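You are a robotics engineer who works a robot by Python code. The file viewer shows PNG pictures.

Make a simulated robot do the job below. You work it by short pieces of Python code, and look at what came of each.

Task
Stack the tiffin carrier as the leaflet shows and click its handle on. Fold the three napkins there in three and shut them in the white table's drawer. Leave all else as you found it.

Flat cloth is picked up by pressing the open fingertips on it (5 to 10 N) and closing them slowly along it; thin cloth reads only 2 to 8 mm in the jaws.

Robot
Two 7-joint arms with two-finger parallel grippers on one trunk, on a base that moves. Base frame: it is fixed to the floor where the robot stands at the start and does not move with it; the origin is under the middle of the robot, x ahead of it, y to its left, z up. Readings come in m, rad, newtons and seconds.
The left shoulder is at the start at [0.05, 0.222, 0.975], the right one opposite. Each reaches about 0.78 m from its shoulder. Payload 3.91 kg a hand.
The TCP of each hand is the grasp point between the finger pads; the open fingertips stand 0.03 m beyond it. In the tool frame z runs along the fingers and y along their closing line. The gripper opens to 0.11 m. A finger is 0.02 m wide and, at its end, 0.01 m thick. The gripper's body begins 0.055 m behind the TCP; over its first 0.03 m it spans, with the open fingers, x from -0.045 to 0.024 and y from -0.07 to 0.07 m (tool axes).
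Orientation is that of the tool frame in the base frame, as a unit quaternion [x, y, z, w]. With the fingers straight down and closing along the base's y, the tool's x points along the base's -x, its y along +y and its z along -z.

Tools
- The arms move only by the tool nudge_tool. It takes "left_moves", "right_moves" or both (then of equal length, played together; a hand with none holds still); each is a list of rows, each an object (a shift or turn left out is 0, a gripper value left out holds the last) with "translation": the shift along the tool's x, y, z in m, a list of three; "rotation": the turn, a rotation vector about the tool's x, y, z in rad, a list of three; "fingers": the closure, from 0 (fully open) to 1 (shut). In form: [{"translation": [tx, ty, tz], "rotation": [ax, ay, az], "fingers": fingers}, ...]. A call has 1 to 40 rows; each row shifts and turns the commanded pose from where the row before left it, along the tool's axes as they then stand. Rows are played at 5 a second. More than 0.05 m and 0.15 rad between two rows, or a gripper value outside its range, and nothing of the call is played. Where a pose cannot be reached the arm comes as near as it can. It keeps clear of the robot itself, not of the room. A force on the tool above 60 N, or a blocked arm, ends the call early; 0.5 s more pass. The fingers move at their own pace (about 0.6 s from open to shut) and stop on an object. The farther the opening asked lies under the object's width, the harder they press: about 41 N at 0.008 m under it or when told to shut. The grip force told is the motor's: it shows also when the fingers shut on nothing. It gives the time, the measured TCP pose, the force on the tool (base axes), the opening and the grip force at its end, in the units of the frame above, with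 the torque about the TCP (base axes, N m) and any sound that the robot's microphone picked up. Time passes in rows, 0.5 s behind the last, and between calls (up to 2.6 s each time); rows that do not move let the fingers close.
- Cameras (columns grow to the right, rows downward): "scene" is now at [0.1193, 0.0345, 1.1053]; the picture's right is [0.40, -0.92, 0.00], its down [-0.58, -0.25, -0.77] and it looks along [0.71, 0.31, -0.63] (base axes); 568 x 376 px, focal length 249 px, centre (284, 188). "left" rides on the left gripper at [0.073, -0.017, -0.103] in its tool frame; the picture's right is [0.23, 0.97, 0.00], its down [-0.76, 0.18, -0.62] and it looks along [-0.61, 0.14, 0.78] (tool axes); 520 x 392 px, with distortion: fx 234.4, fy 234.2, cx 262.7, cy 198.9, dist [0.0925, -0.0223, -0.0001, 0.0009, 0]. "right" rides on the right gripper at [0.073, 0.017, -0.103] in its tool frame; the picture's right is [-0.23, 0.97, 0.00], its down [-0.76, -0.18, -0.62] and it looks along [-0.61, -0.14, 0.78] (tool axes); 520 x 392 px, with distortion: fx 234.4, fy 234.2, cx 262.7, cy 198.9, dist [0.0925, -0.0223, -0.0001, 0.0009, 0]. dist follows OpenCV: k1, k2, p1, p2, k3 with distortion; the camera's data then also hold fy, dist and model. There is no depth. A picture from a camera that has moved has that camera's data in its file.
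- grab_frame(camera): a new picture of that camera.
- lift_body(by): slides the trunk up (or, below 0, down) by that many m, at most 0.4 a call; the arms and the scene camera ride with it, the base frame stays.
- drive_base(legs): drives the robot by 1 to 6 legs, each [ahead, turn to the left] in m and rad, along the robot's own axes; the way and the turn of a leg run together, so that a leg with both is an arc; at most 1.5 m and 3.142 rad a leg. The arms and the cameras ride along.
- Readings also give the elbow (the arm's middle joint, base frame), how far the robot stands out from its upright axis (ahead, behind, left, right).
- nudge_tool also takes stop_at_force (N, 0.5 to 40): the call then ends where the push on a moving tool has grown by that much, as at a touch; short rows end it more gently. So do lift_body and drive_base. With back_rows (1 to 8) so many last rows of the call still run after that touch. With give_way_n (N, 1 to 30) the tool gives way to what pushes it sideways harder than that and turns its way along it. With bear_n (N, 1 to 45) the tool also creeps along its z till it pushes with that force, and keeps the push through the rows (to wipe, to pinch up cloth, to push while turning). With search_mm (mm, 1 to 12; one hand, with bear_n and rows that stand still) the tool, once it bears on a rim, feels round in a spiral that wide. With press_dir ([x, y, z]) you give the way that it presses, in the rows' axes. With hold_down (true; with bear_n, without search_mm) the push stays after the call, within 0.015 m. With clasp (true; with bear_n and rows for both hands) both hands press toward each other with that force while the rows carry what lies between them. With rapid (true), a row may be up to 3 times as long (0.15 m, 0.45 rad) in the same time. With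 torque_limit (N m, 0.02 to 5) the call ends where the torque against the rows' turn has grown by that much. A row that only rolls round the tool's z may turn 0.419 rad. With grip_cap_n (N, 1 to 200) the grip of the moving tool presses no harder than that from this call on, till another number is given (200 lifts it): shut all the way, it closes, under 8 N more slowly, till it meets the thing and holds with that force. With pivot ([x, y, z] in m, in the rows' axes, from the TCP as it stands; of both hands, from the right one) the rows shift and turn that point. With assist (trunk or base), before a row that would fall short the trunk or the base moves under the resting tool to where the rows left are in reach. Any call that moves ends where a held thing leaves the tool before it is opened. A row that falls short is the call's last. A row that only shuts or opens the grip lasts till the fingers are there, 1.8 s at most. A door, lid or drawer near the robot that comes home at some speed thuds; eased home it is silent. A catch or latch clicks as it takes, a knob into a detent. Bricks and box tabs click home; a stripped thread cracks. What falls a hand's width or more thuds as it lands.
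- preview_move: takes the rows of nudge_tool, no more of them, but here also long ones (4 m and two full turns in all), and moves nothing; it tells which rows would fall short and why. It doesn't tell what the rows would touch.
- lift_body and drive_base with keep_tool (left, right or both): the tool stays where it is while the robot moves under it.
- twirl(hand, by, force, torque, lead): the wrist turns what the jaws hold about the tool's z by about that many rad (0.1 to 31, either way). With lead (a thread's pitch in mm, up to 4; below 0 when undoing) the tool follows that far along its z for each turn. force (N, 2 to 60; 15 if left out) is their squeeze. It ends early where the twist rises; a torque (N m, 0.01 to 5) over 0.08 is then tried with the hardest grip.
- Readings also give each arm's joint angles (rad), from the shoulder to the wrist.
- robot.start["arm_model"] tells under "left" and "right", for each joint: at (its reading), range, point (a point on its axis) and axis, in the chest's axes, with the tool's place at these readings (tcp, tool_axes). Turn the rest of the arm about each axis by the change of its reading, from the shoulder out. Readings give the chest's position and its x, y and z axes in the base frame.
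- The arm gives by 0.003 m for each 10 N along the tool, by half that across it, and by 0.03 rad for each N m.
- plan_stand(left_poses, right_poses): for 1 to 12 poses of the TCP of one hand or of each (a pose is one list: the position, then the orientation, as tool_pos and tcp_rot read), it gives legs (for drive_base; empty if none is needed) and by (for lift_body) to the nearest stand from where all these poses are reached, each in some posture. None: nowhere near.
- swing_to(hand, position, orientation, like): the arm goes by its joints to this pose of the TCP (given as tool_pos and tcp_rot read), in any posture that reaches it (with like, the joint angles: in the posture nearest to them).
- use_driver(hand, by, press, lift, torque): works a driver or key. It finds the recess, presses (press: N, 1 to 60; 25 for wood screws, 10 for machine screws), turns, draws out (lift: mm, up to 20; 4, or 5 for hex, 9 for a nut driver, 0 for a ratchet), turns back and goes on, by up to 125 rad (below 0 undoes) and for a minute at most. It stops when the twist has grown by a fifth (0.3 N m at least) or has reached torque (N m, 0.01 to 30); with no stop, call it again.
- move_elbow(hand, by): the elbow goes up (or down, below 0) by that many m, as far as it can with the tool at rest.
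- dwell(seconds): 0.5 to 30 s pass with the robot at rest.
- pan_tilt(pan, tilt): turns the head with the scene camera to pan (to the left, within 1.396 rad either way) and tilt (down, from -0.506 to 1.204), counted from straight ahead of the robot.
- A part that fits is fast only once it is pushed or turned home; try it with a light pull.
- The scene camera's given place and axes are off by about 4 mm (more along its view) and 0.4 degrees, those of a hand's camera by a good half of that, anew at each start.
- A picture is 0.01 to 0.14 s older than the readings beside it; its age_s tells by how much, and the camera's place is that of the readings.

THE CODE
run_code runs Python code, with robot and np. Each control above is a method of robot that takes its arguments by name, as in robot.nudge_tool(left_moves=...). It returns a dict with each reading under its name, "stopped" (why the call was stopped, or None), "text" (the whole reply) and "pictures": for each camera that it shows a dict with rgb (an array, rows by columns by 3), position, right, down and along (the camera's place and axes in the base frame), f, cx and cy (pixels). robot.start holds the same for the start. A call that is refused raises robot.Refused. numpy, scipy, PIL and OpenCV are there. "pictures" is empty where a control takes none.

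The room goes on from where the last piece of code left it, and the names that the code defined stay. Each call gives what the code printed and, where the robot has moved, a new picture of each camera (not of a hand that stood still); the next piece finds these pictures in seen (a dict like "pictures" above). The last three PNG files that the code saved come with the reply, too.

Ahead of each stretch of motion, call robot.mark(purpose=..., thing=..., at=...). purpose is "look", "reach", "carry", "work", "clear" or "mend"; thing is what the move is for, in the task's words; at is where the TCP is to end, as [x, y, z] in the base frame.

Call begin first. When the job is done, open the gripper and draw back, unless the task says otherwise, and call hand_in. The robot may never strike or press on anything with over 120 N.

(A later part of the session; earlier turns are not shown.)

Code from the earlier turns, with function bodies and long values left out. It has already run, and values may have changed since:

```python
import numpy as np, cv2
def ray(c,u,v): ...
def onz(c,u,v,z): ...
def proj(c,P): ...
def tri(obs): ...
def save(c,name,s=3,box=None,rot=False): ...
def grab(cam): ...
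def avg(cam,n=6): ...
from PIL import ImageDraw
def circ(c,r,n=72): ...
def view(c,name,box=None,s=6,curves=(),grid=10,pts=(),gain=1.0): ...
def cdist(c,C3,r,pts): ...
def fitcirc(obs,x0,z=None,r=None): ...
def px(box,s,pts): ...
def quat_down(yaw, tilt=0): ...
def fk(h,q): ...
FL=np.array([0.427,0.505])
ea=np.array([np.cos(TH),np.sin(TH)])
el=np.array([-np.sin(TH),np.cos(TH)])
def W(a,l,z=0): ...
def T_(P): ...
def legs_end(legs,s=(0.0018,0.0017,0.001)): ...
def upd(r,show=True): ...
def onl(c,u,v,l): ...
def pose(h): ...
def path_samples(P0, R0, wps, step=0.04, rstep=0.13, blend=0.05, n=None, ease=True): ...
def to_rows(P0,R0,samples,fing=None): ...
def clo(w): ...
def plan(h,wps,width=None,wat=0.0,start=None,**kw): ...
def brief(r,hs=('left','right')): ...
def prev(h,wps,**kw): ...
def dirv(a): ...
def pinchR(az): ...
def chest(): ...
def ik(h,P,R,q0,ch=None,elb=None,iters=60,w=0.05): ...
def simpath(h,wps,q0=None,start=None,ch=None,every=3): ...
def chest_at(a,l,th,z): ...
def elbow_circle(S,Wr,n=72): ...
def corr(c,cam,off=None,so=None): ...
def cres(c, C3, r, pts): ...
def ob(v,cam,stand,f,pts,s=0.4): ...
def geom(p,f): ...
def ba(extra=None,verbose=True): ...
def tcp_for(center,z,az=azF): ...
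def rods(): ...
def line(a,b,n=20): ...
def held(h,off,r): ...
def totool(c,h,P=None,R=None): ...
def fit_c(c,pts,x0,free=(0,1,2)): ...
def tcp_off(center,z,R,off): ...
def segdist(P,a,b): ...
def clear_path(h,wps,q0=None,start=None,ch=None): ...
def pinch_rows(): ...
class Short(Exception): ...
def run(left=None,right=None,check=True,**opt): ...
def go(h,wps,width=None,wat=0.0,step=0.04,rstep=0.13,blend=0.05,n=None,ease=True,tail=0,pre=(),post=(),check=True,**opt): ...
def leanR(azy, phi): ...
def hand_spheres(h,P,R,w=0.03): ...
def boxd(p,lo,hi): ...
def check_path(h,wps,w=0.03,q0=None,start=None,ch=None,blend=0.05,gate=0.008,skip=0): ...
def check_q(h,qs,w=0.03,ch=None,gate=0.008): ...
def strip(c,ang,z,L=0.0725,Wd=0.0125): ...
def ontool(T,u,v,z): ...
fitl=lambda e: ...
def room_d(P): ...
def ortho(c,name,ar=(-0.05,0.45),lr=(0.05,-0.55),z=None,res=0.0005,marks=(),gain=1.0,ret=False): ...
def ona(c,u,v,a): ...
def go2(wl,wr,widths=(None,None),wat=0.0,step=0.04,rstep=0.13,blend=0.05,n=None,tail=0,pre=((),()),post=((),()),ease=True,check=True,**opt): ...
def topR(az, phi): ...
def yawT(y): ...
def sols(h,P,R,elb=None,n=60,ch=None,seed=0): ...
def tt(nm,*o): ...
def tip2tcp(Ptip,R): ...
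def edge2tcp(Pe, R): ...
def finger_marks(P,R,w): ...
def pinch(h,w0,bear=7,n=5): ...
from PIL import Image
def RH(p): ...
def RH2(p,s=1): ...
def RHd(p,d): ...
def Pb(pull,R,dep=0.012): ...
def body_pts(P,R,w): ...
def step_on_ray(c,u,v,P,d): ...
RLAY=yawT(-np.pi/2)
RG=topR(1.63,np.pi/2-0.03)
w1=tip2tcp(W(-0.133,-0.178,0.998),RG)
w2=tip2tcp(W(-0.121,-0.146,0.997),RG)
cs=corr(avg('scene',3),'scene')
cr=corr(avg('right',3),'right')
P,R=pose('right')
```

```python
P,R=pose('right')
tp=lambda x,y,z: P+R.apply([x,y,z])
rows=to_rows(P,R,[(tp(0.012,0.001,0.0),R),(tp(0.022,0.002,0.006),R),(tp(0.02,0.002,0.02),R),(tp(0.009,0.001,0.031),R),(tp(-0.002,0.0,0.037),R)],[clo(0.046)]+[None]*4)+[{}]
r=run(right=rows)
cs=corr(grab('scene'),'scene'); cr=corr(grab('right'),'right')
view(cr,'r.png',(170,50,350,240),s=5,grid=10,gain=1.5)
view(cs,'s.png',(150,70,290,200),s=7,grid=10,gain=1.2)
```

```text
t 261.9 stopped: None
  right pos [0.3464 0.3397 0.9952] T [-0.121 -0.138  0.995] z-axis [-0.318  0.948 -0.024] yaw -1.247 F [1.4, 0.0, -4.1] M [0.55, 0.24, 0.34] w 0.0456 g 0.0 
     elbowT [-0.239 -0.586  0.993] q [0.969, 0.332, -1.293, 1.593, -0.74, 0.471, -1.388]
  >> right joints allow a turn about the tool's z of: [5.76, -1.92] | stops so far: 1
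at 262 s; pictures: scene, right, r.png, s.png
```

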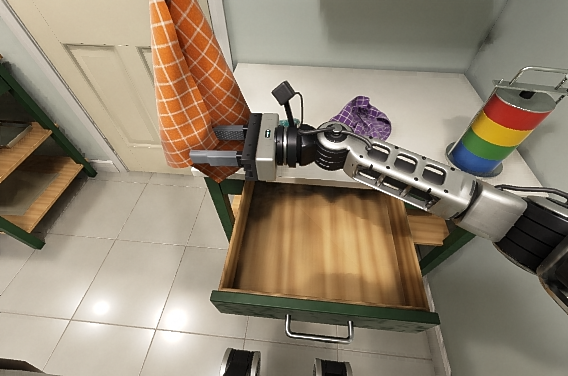

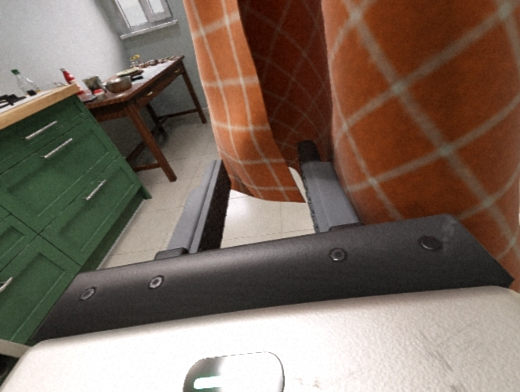

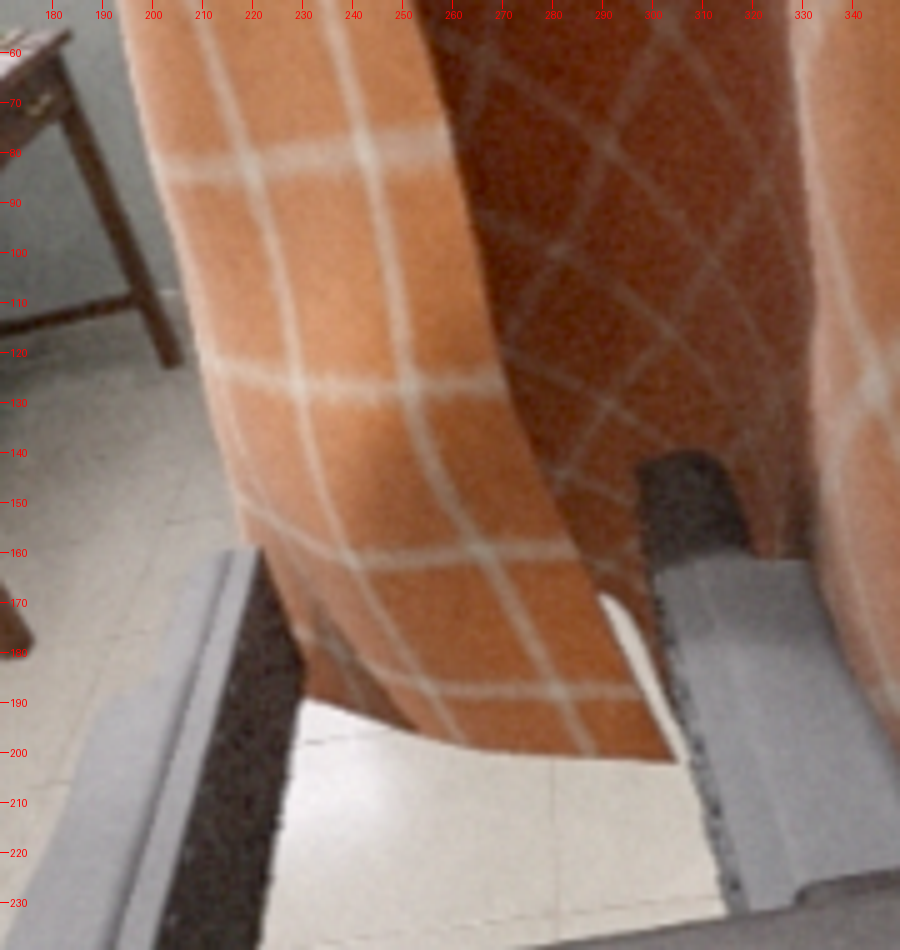

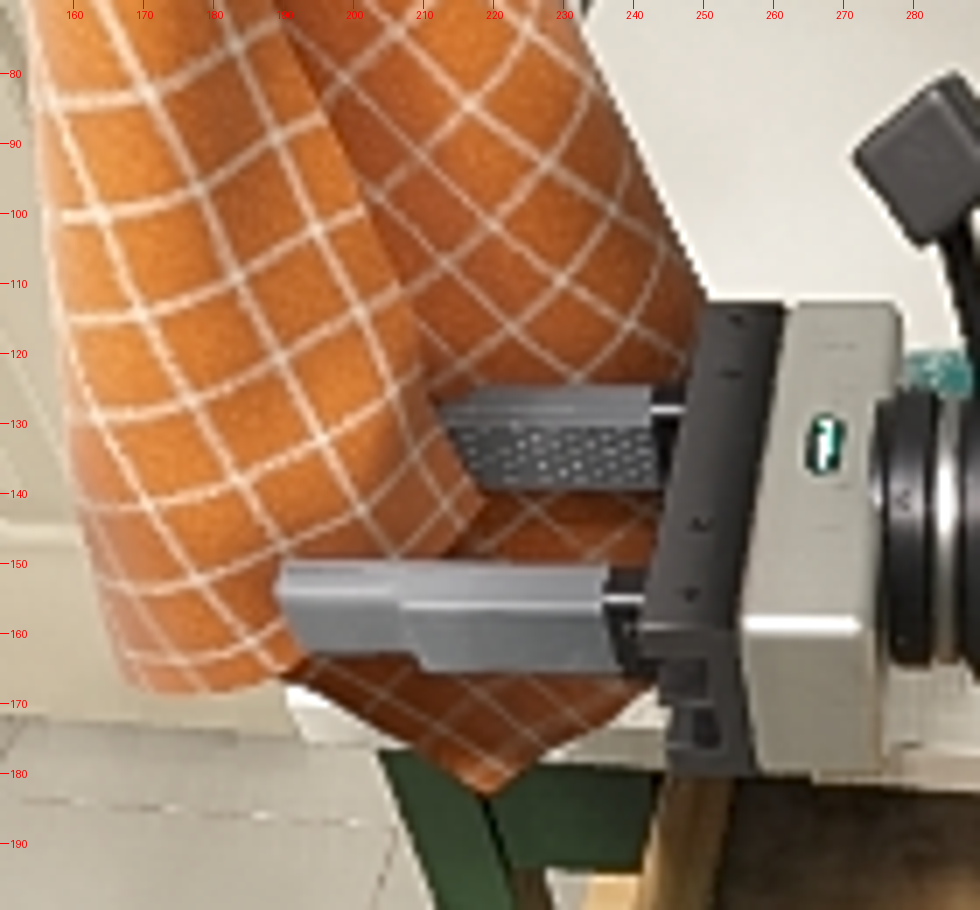

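```python
r=run(right=[{'fingers':clo(0.03)},{'fingers':clo(0.015)},{'fingers':1.0},{}])
wl=[(W(-0.10,-0.24,1.11),RLAY)]; wr=[(W(-0.10,-0.455,1.11),RLAY)]
check_path('right',wr,w=0.003); check_path('left',wl,w=0.003)
n=20
rl=plan('left',wl,n=n); rr=plan('right',wr,n=n)
print(robot.preview_move(left_moves=rl,right_moves=rr)['text'])
def tips(h,wps,n,**kw):
    P0,R0=pose(h); sm,_,_=path_samples(P0,R0,wps,n=n,**kw); return np.array([p+r_.apply([0,0,0.03]) for p,r_ in sm])
print(np.linalg.norm(tips('left',wl,n)-tips('right',wr,n),axis=1).round(3))
cs=corr(grab('scene'),'scene'); cr=corr(grab('right'),'right')
view(cr,'r.png',(170,50,350,240),s=5,grid=10,gain=1.5)
```

```text
t 264.9 stopped: None
  right pos [0.3469 0.3394 0.9953] T [-0.121 -0.139  0.995] z-axis [-0.316  0.948 -0.026] yaw -1.249 F [1.3, 0.1, -4.2] M [0.56, 0.25, 0.32] w 0.002 g 41.2 
     elbowT [-0.239 -0.587  0.994] q [0.97, 0.333, -1.295, 1.595, -0.74, 0.469, -1.384]
  >> right joints allow a turn about the tool's z of: [5.76, -1.92] | stops so far: 1
{'rail_any': (0.086, 'elbow', 11)} n 18 ikerr 0.0 q [ 2.25  0.67 -1.98  1.73 -1.05  1.54 -0.63] elbow [-0.284 -0.678  1.299]
{} n 20 ikerr 0.0 q [ 2.28  0.28 -2.03  1.56  2.26 -1.41 -0.51] elbow [-0.254  0.002  1.335]
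every row is in reach
[0.226 0.215 0.204 0.193 0.184 0.175 0.167 0.161 0.156 0.153 0.152 0.153
 0.156 0.161 0.168 0.176 0.185 0.196 0.209 0.215]
at 265 s; pictures: scene, right, r.png
```

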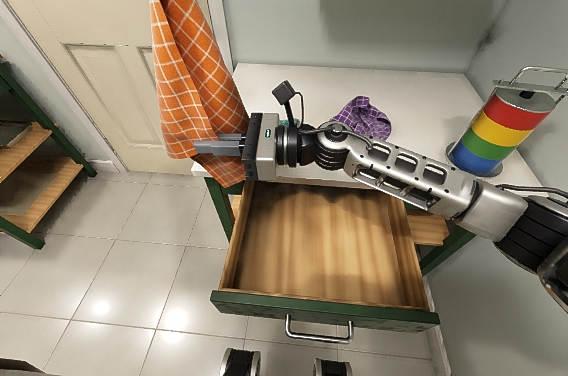

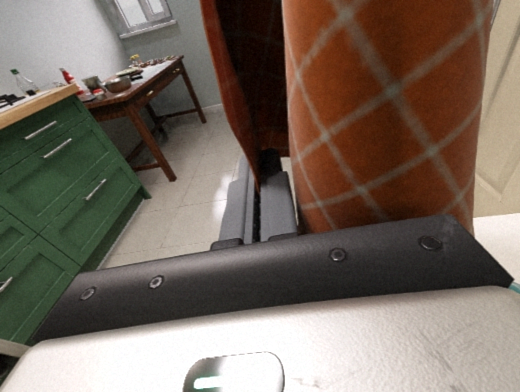

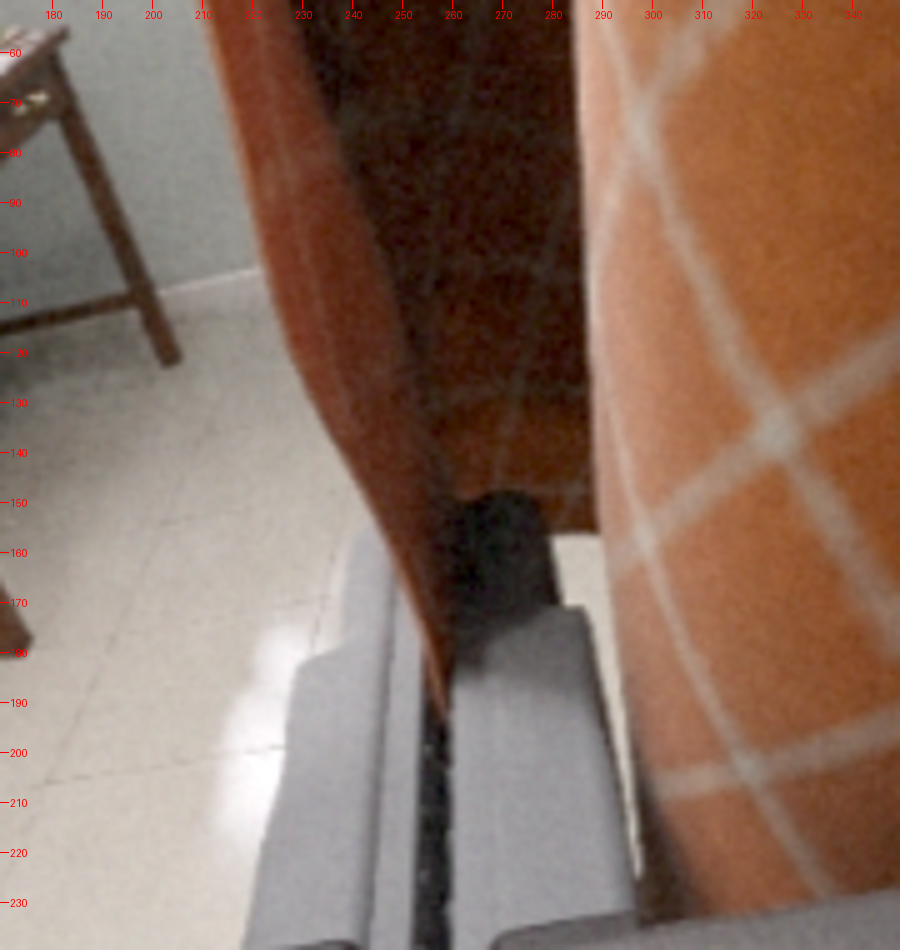

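```python
def hand_gap(wl,wr,n,**kw):
    A=path_samples(*pose('left'),wl,n=n,**kw)[0]; B=path_samples(*pose('right'),wr,n=n,**kw)[0]
    return np.array([min(np.linalg.norm(c1-c2)-r1-r2 for c1,r1 in hand_spheres('left',*a,0.003) for c2,r2 in hand_spheres('right',*b,0.003)) for a,b in zip(A,B)])
g=hand_gap(wl,wr,n); print(g.round(3)); assert g.min()>0.03
robot.mark(purpose='work',thing='orange napkin',at=wr[0][0].round(3).tolist())
r=go2(wl,wr,n=20,tail=3)
cs=corr(grab('scene'),'scene')
view(cs,'s.png',(140,30,460,330),s=3.3,grid=20,gain=1.2)
```

```text
[0.144 0.13  0.118 0.109 0.101 0.094 0.077 0.063 0.05  0.041 0.034 0.03
 0.03  0.033 0.038 0.042 0.047 0.05  0.054 0.055]
t 270.0 stopped: None
  left pos [0.3931 0.248  1.109 ] T [-0.1   -0.239  1.109] z-axis [ 0.005  0.006 -1.   ] yaw -1.31 F [-1.4, 0.9, 0.4] M [-0.19, -0.15, -0.17] w 0.002 g 41.1 
     elbowT [-0.257 -0.002  1.34 ] q [2.304, 0.267, -2.058, 1.562, 2.283, -1.386, -0.531]
  right pos [0.4491 0.0395 1.1115] T [-0.101 -0.455  1.112] z-axis [ 0.006  0.001 -1.   ] yaw -1.304 F [-1.3, 0.3, 0.9] M [-0.04, -0.1, -0.02] w 0.002 g 40.8 
     elbowT [-0.285 -0.677  1.302] q [2.265, 0.667, -1.995, 1.73, -1.047, 1.534, -0.634]
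  >> left joints allow a turn about the tool's z of: [2.618, -3.84] | right joints allow a turn about the tool's z of: [3.84, -2.443] | stops so far: 1
at 270 s; pictures: scene, right, left, s.png
```

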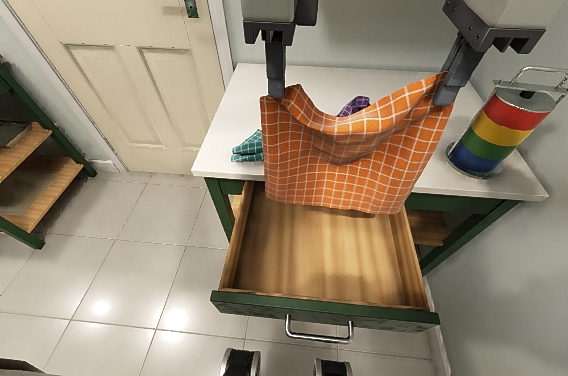

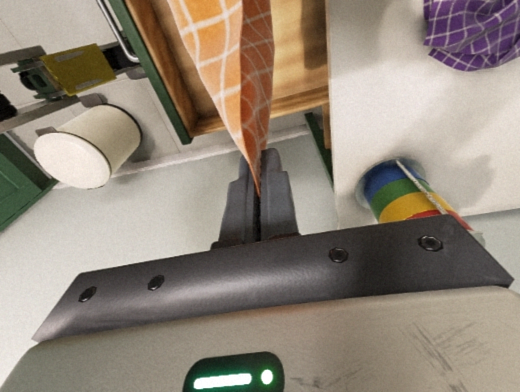

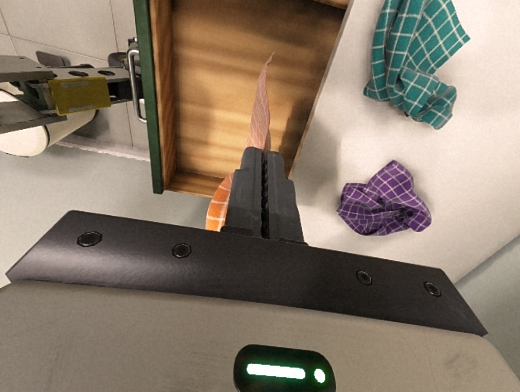

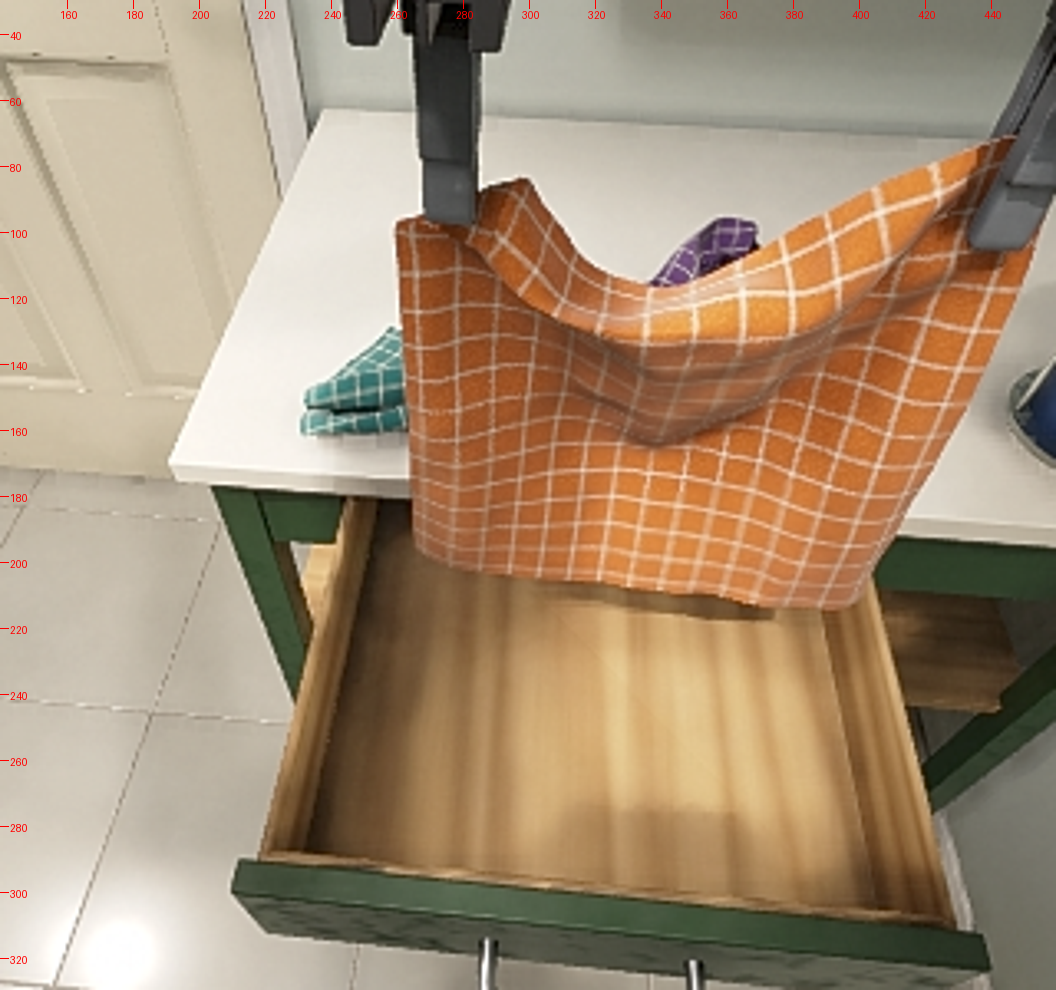

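```python
def front(c,name,a,lr=(-0.15,-0.55),zr=(0.65,1.15),res=0.0005,gain=1.2,marks=()):
    Z_=np.arange(zr[1],zr[0],-res); L_=np.arange(lr[0],lr[1],-res); LL,ZZ=np.meshgrid(L_,Z_)
    P=np.stack([FL[0]+a*ea[0]+LL*el[0],FL[1]+a*ea[1]+LL*el[1],ZZ],-1).reshape(-1,3)
    q=proj(c,P).reshape(*LL.shape,2).astype(np.float32)
    im=np.clip(255*(c['rgb']/255.)**(1/gain),0,255).astype(np.uint8)
    im=Image.fromarray(cv2.remap(im,q[...,0],q[...,1],cv2.INTER_CUBIC)); d=ImageDraw.Draw(im)
    X=lambda l_,z_:((lr[0]-l_)/res,(zr[1]-z_)/res)
    for z_ in np.arange(np.ceil(zr[0]/0.05)*0.05,zr[1],0.05):
        for l_ in np.arange(np.floor(lr[0]/0.05+1e-6)*0.05,lr[1],-0.05):
            x,y=X(l_,z_); d.line([(x-4,y),(x+4,y)],fill=(0,0,255)); d.line([(x,y-4),(x,y+4)],fill=(0,0,255))
        d.text((2,X(0,z_)[1]-5),'%.2f'%z_,fill=(0,0,255))
    for l_ in np.arange(np.floor(lr[0]/0.05+1e-6)*0.05,lr[1],-0.05): d.text((X(l_,0)[0]-12,2),'%.2f'%l_,fill=(0,0,255))
    im.save(name)
cs=corr(avg('scene',3),'scene'); cl=corr(avg('left',3),'left')
front(cs,'f.png',-0.10,zr=(0.75,1.17),res=0.0004)
view(cl,'l.png',(190,30,330,240),s=4,grid=10,gain=1.2)
```

```text
at 271 s; pictures: f.png, l.png
```

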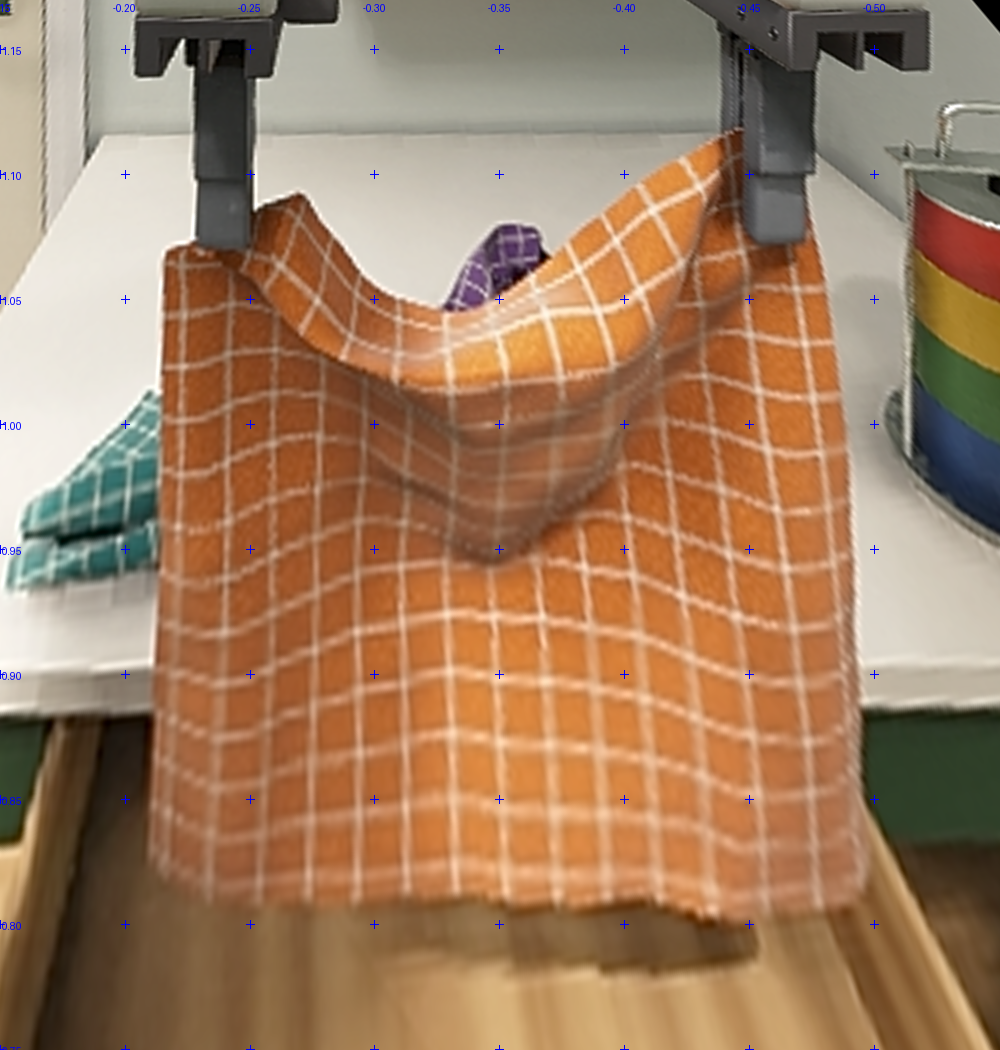

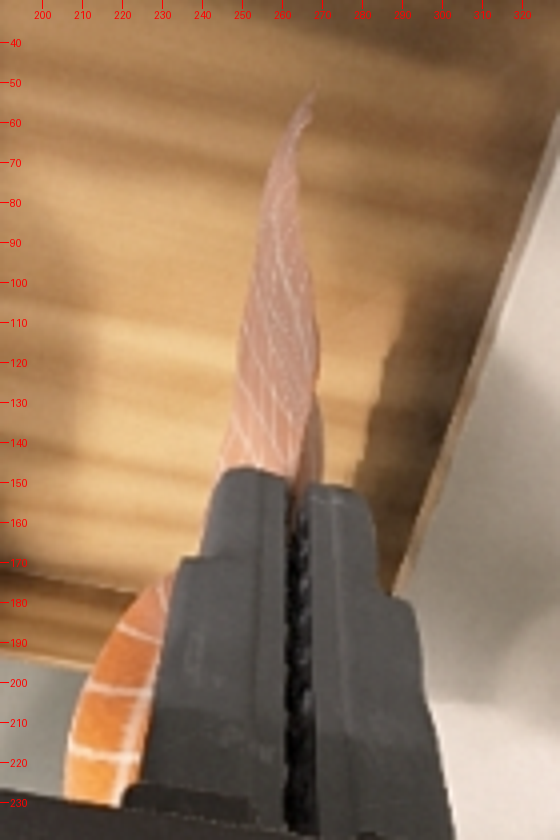

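```python
import importlib.util, os
print([m for m in ('numba','matplotlib','scipy','cv2') if importlib.util.find_spec(m)], os.cpu_count())
```

```text
['scipy', 'cv2'] 2
at 271 s; pictures: none, as the robot has not moved
```

```python
def strip_sim(path,Lg=0.02,mu=0.5,muc=0.6,L=0.29,N=30,grip=0.03,speed=0.08,release=True,snaps=()):
    # path: list of (a,z,tilt) of the fingertips; floor z=0; tilt>0: wrist leans to -a
    ds=L/(N-1); g=9.81; B=g*Lg**3; k=4e6; dt=3e-4; th=0.003; kc=3e5
    path=np.array(path,float); seg=np.maximum(np.linalg.norm(np.diff(path[:,:2],axis=0),axis=1),0.03*np.abs(np.diff(path[:,2])))
    tk=np.r_[0,np.cumsum(seg)]/speed; ng=int(round(grip/ds))+1
    def hand(t):
        a,z,ti=[np.interp(t,tk,path[:,i]) for i in range(3)]
        return np.array([a,z])+np.arange(ng)[:,None]*ds*np.array([-np.sin(ti),np.cos(ti)])
    x=np.zeros((N,2)); x[:,0]=path[0,0]; x[:,1]=path[0,1]-(N-ng-np.arange(N))*ds; v=np.zeros_like(x)
    I=np.arange(N); far=np.abs(I[:,None]-(I[None,:-1]+0.5))>2
    out=[]; T=tk[-1]+(1.2 if release else 0.4); nk=1; pairs=None
    for it in range(int(T/dt)):
        t=it*dt; f=np.zeros_like(x); f[:,1]-=g; f-=6*v
        e=x[1:]-x[:-1]; ln=np.sqrt((e*e).sum(1)); u=e/ln[:,None]
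        fs=(k*(ln-ds)+150*((v[1:]-v[:-1])*u).sum(1))[:,None]*u; f[:-1]+=fs; f[1:]-=fs
        c=(x[2:]-2*x[1:-1]+x[:-2])*(B/ds**4); f[2:]-=c; f[1:-1]+=2*c; f[:-2]-=c
        pen=np.maximum(th/2-x[:,1],0); fn=np.maximum(kc*pen-200*v[:,1]*(pen>0),0); f[:,1]+=fn
        if it%10==0:
            d=x[:,None]-x[None,:-1]; s=np.clip((d*u[None]).sum(2)/ln,0,1); rr=d-s[...,None]*e[None]; D=np.sqrt((rr*rr).sum(2)); D[~far]=9
            J=D.argmin(1); ii=np.where(D[I,J]<th*2)[0]; jj=J[ii]
        if len(ii):
            d=x[ii]-x[jj]; s=np.clip((d*u[jj]).sum(1)/ln[jj],0,1)[:,None]; rr=d-s*e[jj]; D=np.sqrt((rr*rr).sum(1))+1e-9; nn=rr/D[:,None]
            vr=v[ii]-(1-s)*v[jj]-s*v[jj+1]; vn=(vr*nn).sum(1); p=np.maximum(th-D,0); fc=np.maximum(0.5*kc*p-60*vn*(p>0),0)
            vt=vr-vn[:,None]*nn; sp=np.sqrt((vt*vt).sum(1))+1e-9
            F=fc[:,None]*nn-(np.minimum(muc*fc,0.25*sp/dt)/sp)[:,None]*vt
            f[ii]+=F; np.add.at(f,jj,-(1-s)*F); np.add.at(f,jj+1,-s*F)
        v+=dt*f; v[:,0]-=np.sign(v[:,0])*np.minimum(np.abs(v[:,0]),mu*fn*dt)
        x+=dt*v
        if not(release and t>tk[-1]+0.3): x[-ng:]=hand(t); v[-ng:]=0
        if nk<len(tk) and t>=tk[nk]: out.append(x.copy()); nk+=1
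    out.append(x.copy()); return out
def folds(x):
    a=x[:,0]; d=np.sign(np.diff(a)); idx=[i+1 for i in range(len(d)-1) if d[i]!=d[i+1]]
    return [round(float(a[i]),3) for i in [0]+idx+[len(a)-1]],round(float(x[:,1].max()),3)
def plot_strips(res,name,sc=1400):
    im=Image.new('RGB',(330*len(res),430),'white'); d=ImageDraw.Draw(im); col=['gray','blue','green','orange','purple','brown','cyan','magenta','olive','navy']
    for j,(ti,o) in enumerate(res):
        X=lambda p:(330*j+260+p[0]*sc,420-p[1]*sc)
        d.line([X((-0.18,0)),X((0.04,0))],fill='black'); d.text((330*j+5,5),ti,fill='black')
        for a_ in (0,-0.05,-0.1,-0.15): d.line([X((a_,0)),X((a_,-0.005))],fill='black')
        for i,x in enumerate(o): d.line([X(p) for p in x],fill='red' if i==len(o)-1 else col[i%10],width=2 if i==len(o)-1 else 1)
    im.save(name)
import time
w=0.0967; Lf=0.26
path=[(0,Lf+0.005,0),(-w,Lf-w,0),(0,Lf-2*w,0),(-w+0.03,0.015,0.7)]
res=[]
for Lg in (0.012,0.018,0.025):
    t0=time.time(); o=strip_sim(path,Lg); res.append((str(Lg),o)); print(Lg,folds(o[-1]),round(time.time()-t0,1))
plot_strips(res,'p.png')
```

```text
0.012 ([-0.001, 0.019, -0.09, -0.02, -0.098], 0.014) 2.2
0.018 ([-0.001, 0.019, -0.09, -0.011, -0.09], 0.007) 1.7
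0.025 ([0.027, -0.103, -0.024, -0.089], 0.025) 1.4
at 271 s; pictures: p.png
```

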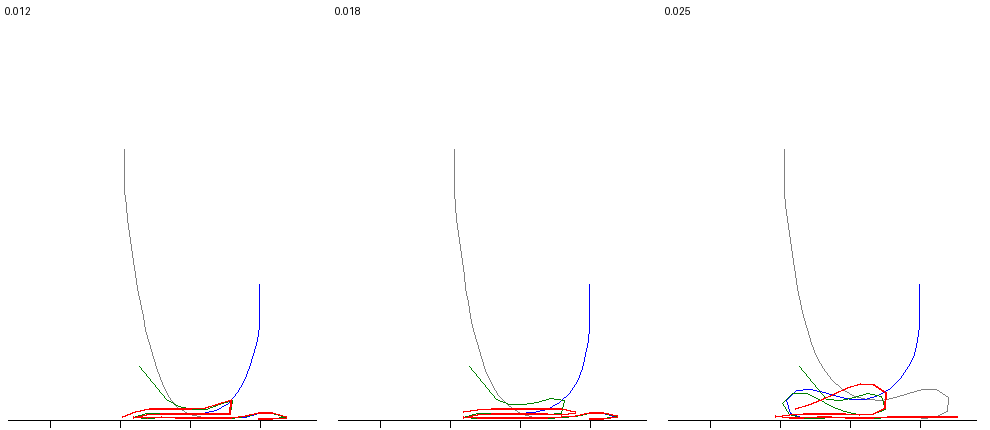

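```python
def rep(path,Lgs=(0.012,0.018,0.025),name='p.png',**kw):
    res=[]
    for Lg in Lgs:
        o=strip_sim(path,Lg,**kw); res.append((str(Lg),o)); print(Lg,folds(o[-1]))
    plot_strips(res,name)
path=[(0,Lf+0.005,0),(-0.05,Lf-0.012,0),(-w-0.005,Lf-w+0.005,0),(0.0,Lf-2*w+0.005,0),(-w+0.03,0.018,0.7)]
rep(path,N=44,name='p.png')
path=[(0,Lf+0.005,0),(-0.05,Lf-0.012,0),(-w,Lf-w+0.012,0),(-0.04,Lf-w-0.02,0),(0.005,Lf-2*w+0.012,0),(-0.035,0.05,0.3),(-w+0.025,0.018,0.8)]
rep(path,N=44,name='q.png')
```

```text
0.012 ([-0.006, -0.114, -0.013, -0.094], 0.007)
0.018 ([-0.003, -0.107, -0.013, -0.088], 0.019)
0.025 ([-0.003, -0.106, 0.016, -0.017], 0.041)
0.012 ([-0.006, -0.1, -0.007, -0.106], 0.007)
0.018 ([-0.003, -0.097, -0.007, -0.095], 0.019)
0.025 ([-0.003, -0.102, -0.01, -0.084], 0.028)
at 271 s; pictures: p.png, q.png
```

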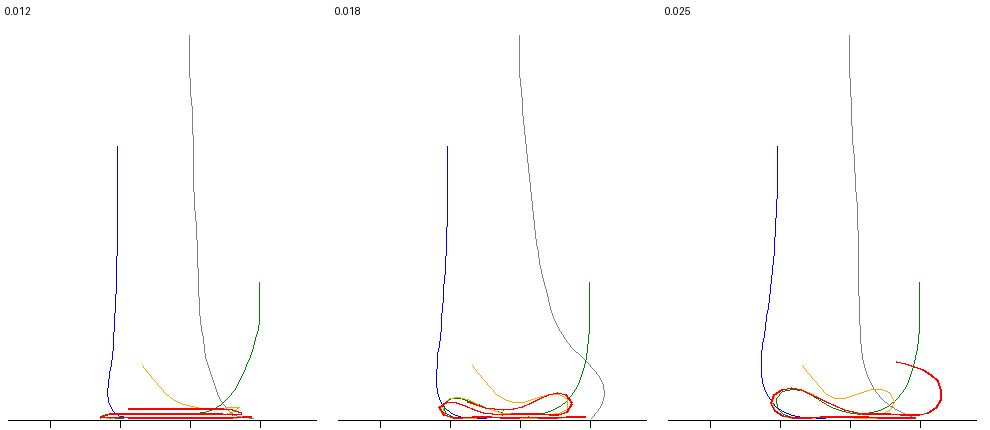

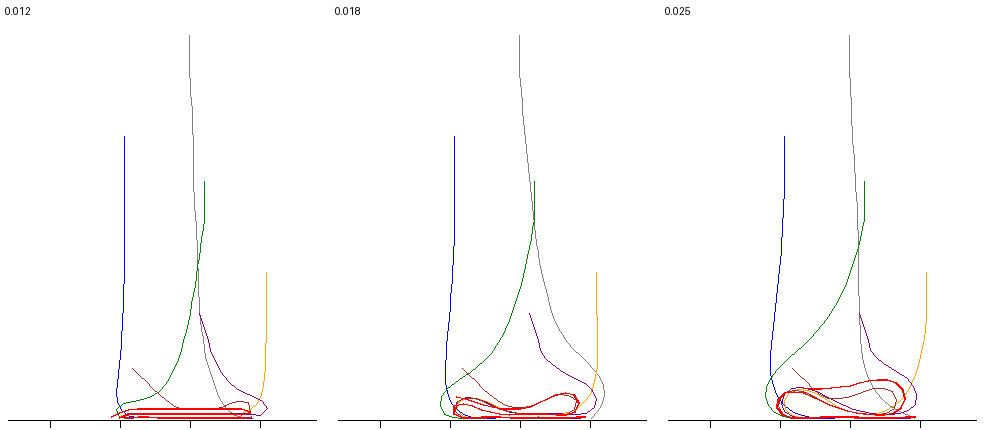

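```python
LL_,LR_=-0.232,-0.474
wl=[(W(-0.045,LL_,1.05),RLAY),(W(-0.028,LL_,0.962),RLAY)]; wr=[(W(-0.045,LR_,1.05),RLAY),(W(-0.028,LR_,0.962),RLAY)]
check_path('right',wr,w=0.003)
robot.mark(purpose='carry',thing='orange napkin',at=wr[-1][0].round(3).tolist())
r=go2(wl,wr,step=0.02,tail=2)
cs=corr(grab('scene'),'scene'); cl=corr(grab('left'),'left')
front(cs,'f.png',-0.028,zr=(0.6,1.02),res=0.0004)
```

```text
{'rail_any': (0.092, 'elbow', 2)} n 10 ikerr 0.0 q [ 1.93  0.59 -2.12  1.52 -1.24  1.26 -0.78] elbow [-0.235 -0.658  1.233]
t 273.9 stopped: None
  left pos [0.4604 0.2741 0.9623] T [-0.028 -0.232  0.962] z-axis [ 0.003 -0.002 -1.   ] yaw -1.305 F [-0.7, -1.9, -0.3] M [0.27, -0.2, -0.18] w 0.002 g 40.6 
     elbowT [-0.204 -0.026  1.256] q [1.97, 0.178, -2.201, 1.353, 2.117, -1.162, -0.641]
  right pos [0.5237 0.0398 0.9611] T [-0.029 -0.474  0.961] z-axis [ 0.004 -0.001 -1.   ] yaw -1.304 F [-1.4, -1.4, 0.0] M [0.33, -0.14, 0.07] w 0.002 g 41.0 
     elbowT [-0.235 -0.66   1.23 ] q [1.918, 0.597, -2.098, 1.524, -1.26, 1.272, -0.768]
  >> left joints allow a turn about the tool's z of: [2.443, -3.84] | right joints allow a turn about the tool's z of: [3.84, -2.269] | stops so far: 1
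at 274 s; pictures: scene, right, left, f.png
```

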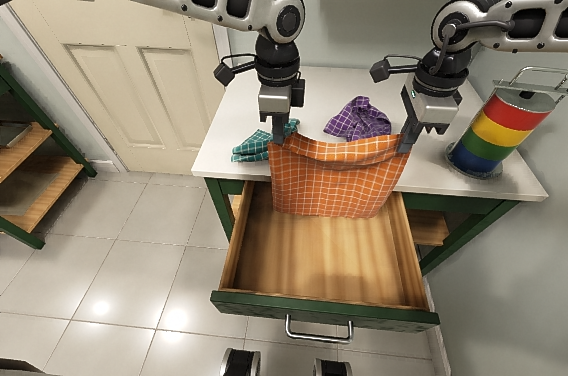

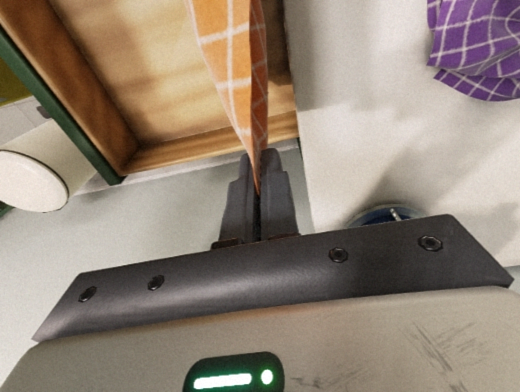

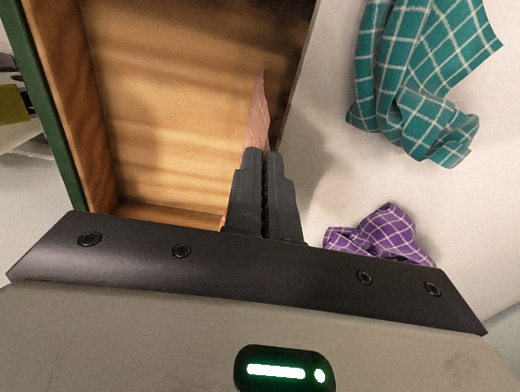

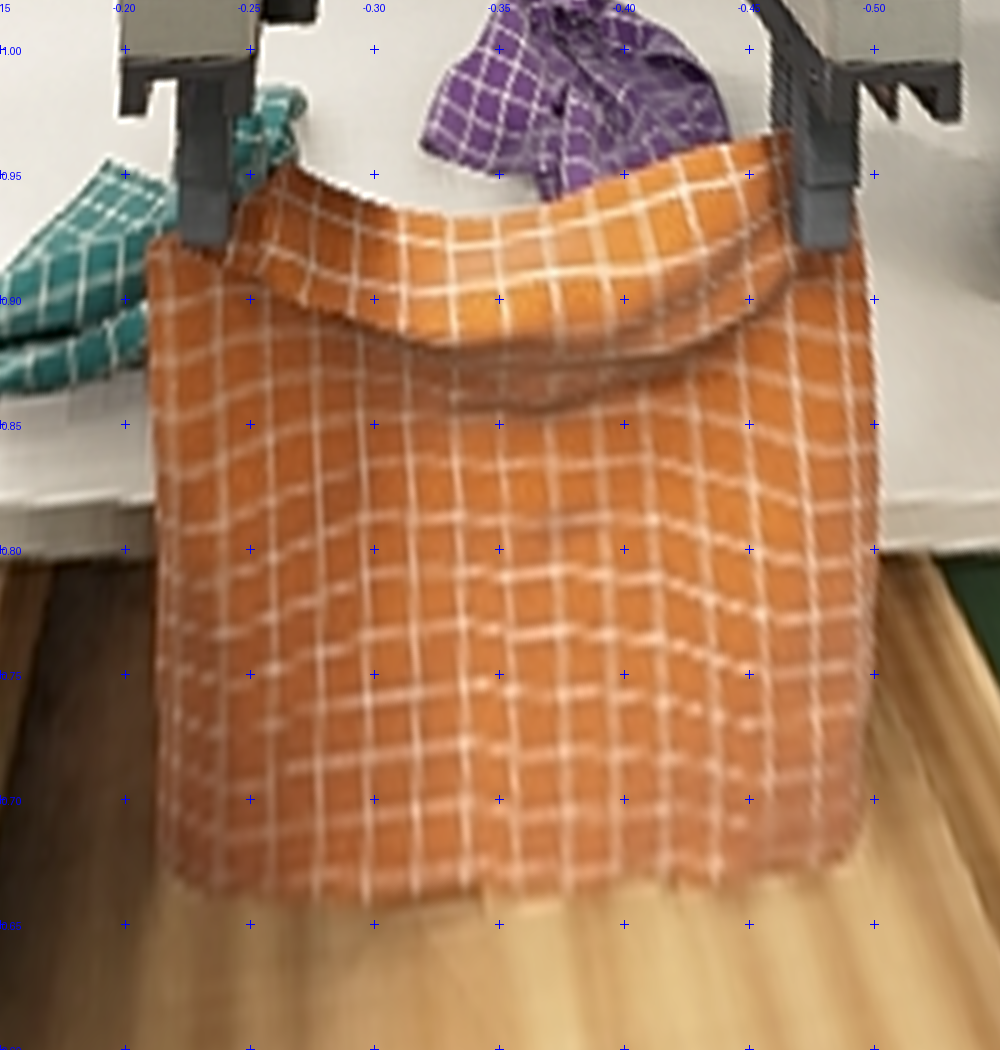

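```python
ZF=0.655; Lf=0.265; w=0.098; a0=-0.035
def lay(pts,ll,lr):  # pts: (a, tip height over the floor, tilt)
    out=[]
    for l_ in (ll,lr):
        o=[]
        for a,z,t in pts:
            R=RH(np.pi/2-t); o.append((tip2tcp(W(a,l_,ZF+z),R),R))
        out.append(o)
    return out
LL_,LR_=-0.229,-0.478
wl,wr=lay([(a0-0.015,Lf+0.002,0),(a0-0.055,Lf-0.014,0),(a0-w,Lf-w+0.012,0)],LL_,LR_)
robot.mark(purpose='work',thing='orange napkin',at=wr[-1][0].round(3).tolist())
r=go2(wl,wr,step=0.014,blend=0.02,tail=1)
cs=corr(grab('scene'),'scene'); cl=corr(grab('left'),'left')
view(cs,'s.png',(220,120,440,300),s=4.5,grid=10,gain=1.2)
view(cl,'l.png',(160,20,400,240),s=4,grid=10,gain=1.2)
```

```text
t 276.7 stopped: None
  left pos [0.3592 0.2484 0.865 ] T [-0.133 -0.23   0.865] z-axis [-0.006  0.002 -1.   ] yaw -1.307 F [-1.5, 1.3, 2.6] M [-0.23, -0.25, -0.13] w 0.002 g 41.3 
     elbowT [-0.196  0.002  1.213] q [1.82, 0.274, -2.204, 1.782, 1.726, -0.983, -0.192]
  right pos [0.4232 0.0088 0.8644] T [-0.134 -0.478  0.864] z-axis [-0.005 -0.004 -1.   ] yaw -1.304 F [-1.1, -1.6, 0.0] M [0.22, 0.16, 0.0] w 0.002 g 41.0 
     elbowT [-0.256 -0.702  1.189] q [1.782, 0.764, -2.18, 1.951, -1.593, 1.091, -0.428]
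  >> left joints allow a turn about the tool's z of: [2.793, -3.316] | right joints allow a turn about the tool's z of: [3.316, -2.443] | stops so far: 1
at 277 s; pictures: scene, right, left, s.png, l.png
```

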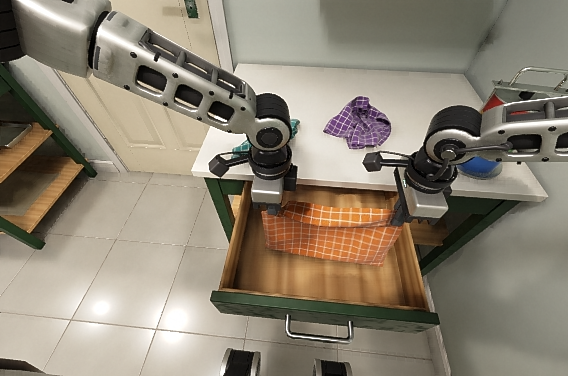

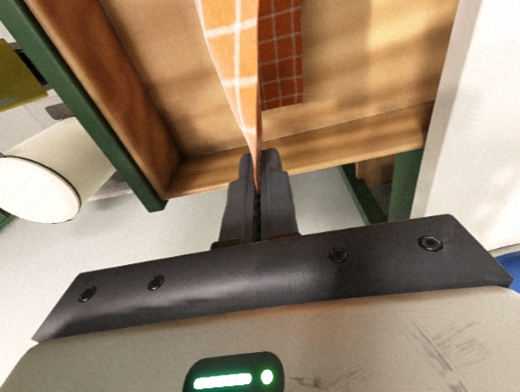

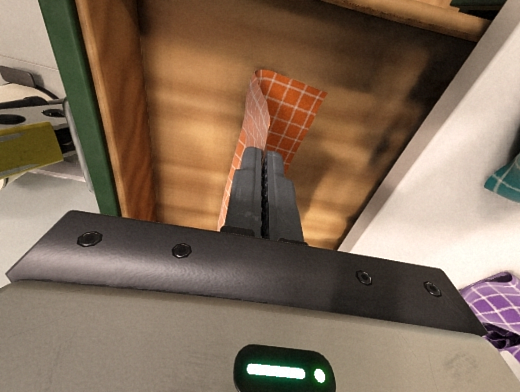

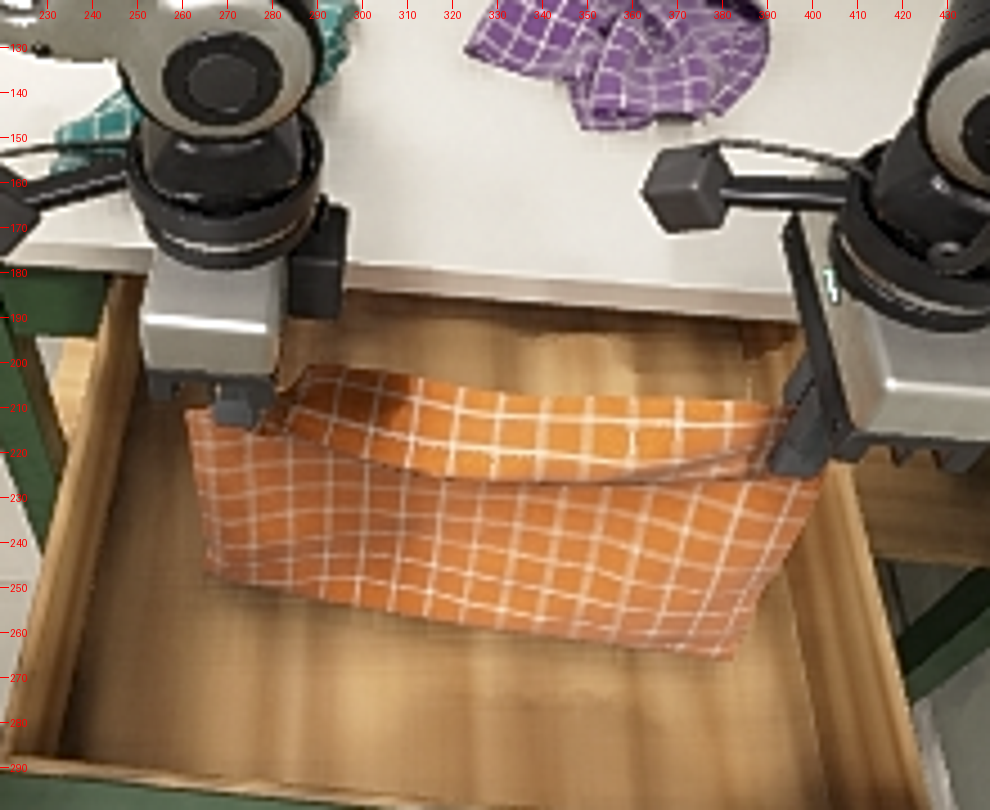

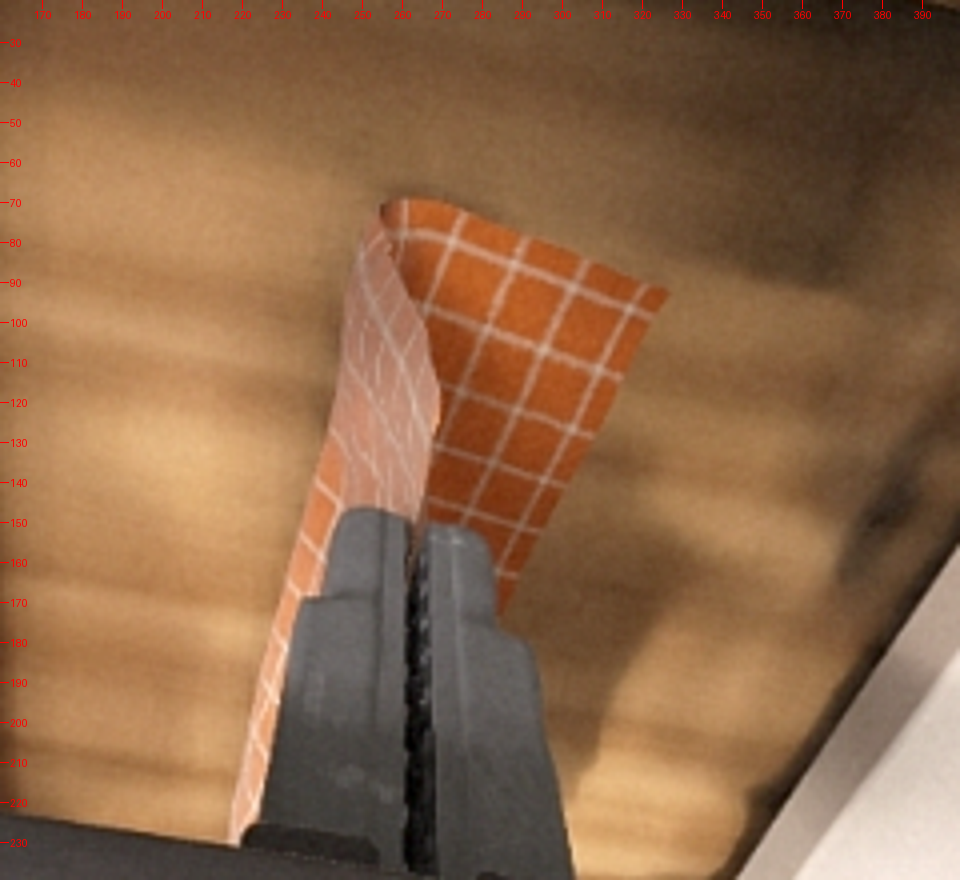

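```python
cs=corr(avg('scene',3),'scene'); cl=corr(avg('left',3),'left'); cr=corr(avg('right',3),'right')
ortho(cl,'a.png',(-0.2,0.02),(-0.16,-0.42),z=0.657,res=0.0003,gain=1.3)
ortho(cr,'b.png',(-0.2,0.02),(-0.30,-0.56),z=0.657,res=0.0003,gain=1.5)
for z in (0.65,0.657,0.664):
    A=np.array([T_(onz(cl,u,v,z)) for u,v in [(326.5,92),(320,96),(303,90),(288,85),(273,79),(260,77)]]); print(z,A[:,:2].round(4).tolist(), T_(onz(cr,303,102,z)).round(4))
```

```text
0.65 [[-0.0552, -0.219], [-0.0613, -0.2251], [-0.0846, -0.2231], [-0.1045, -0.2218], [-0.1243, -0.2196], [-0.1401, -0.2211]] [-0.0872 -0.5091  0.65  ]
0.657 [[-0.0573, -0.2177], [-0.0632, -0.2236], [-0.086, -0.2217], [-0.1055, -0.2204], [-0.1248, -0.2183], [-0.1404, -0.2197]] [-0.0878 -0.5068  0.657 ]
0.664 [[-0.0593, -0.2163], [-0.0651, -0.2221], [-0.0874, -0.2202], [-0.1065, -0.219], [-0.1254, -0.2169], [-0.1406, -0.2183]] [-0.0885 -0.5044  0.664 ]
at 277 s; pictures: a.png, b.png
```

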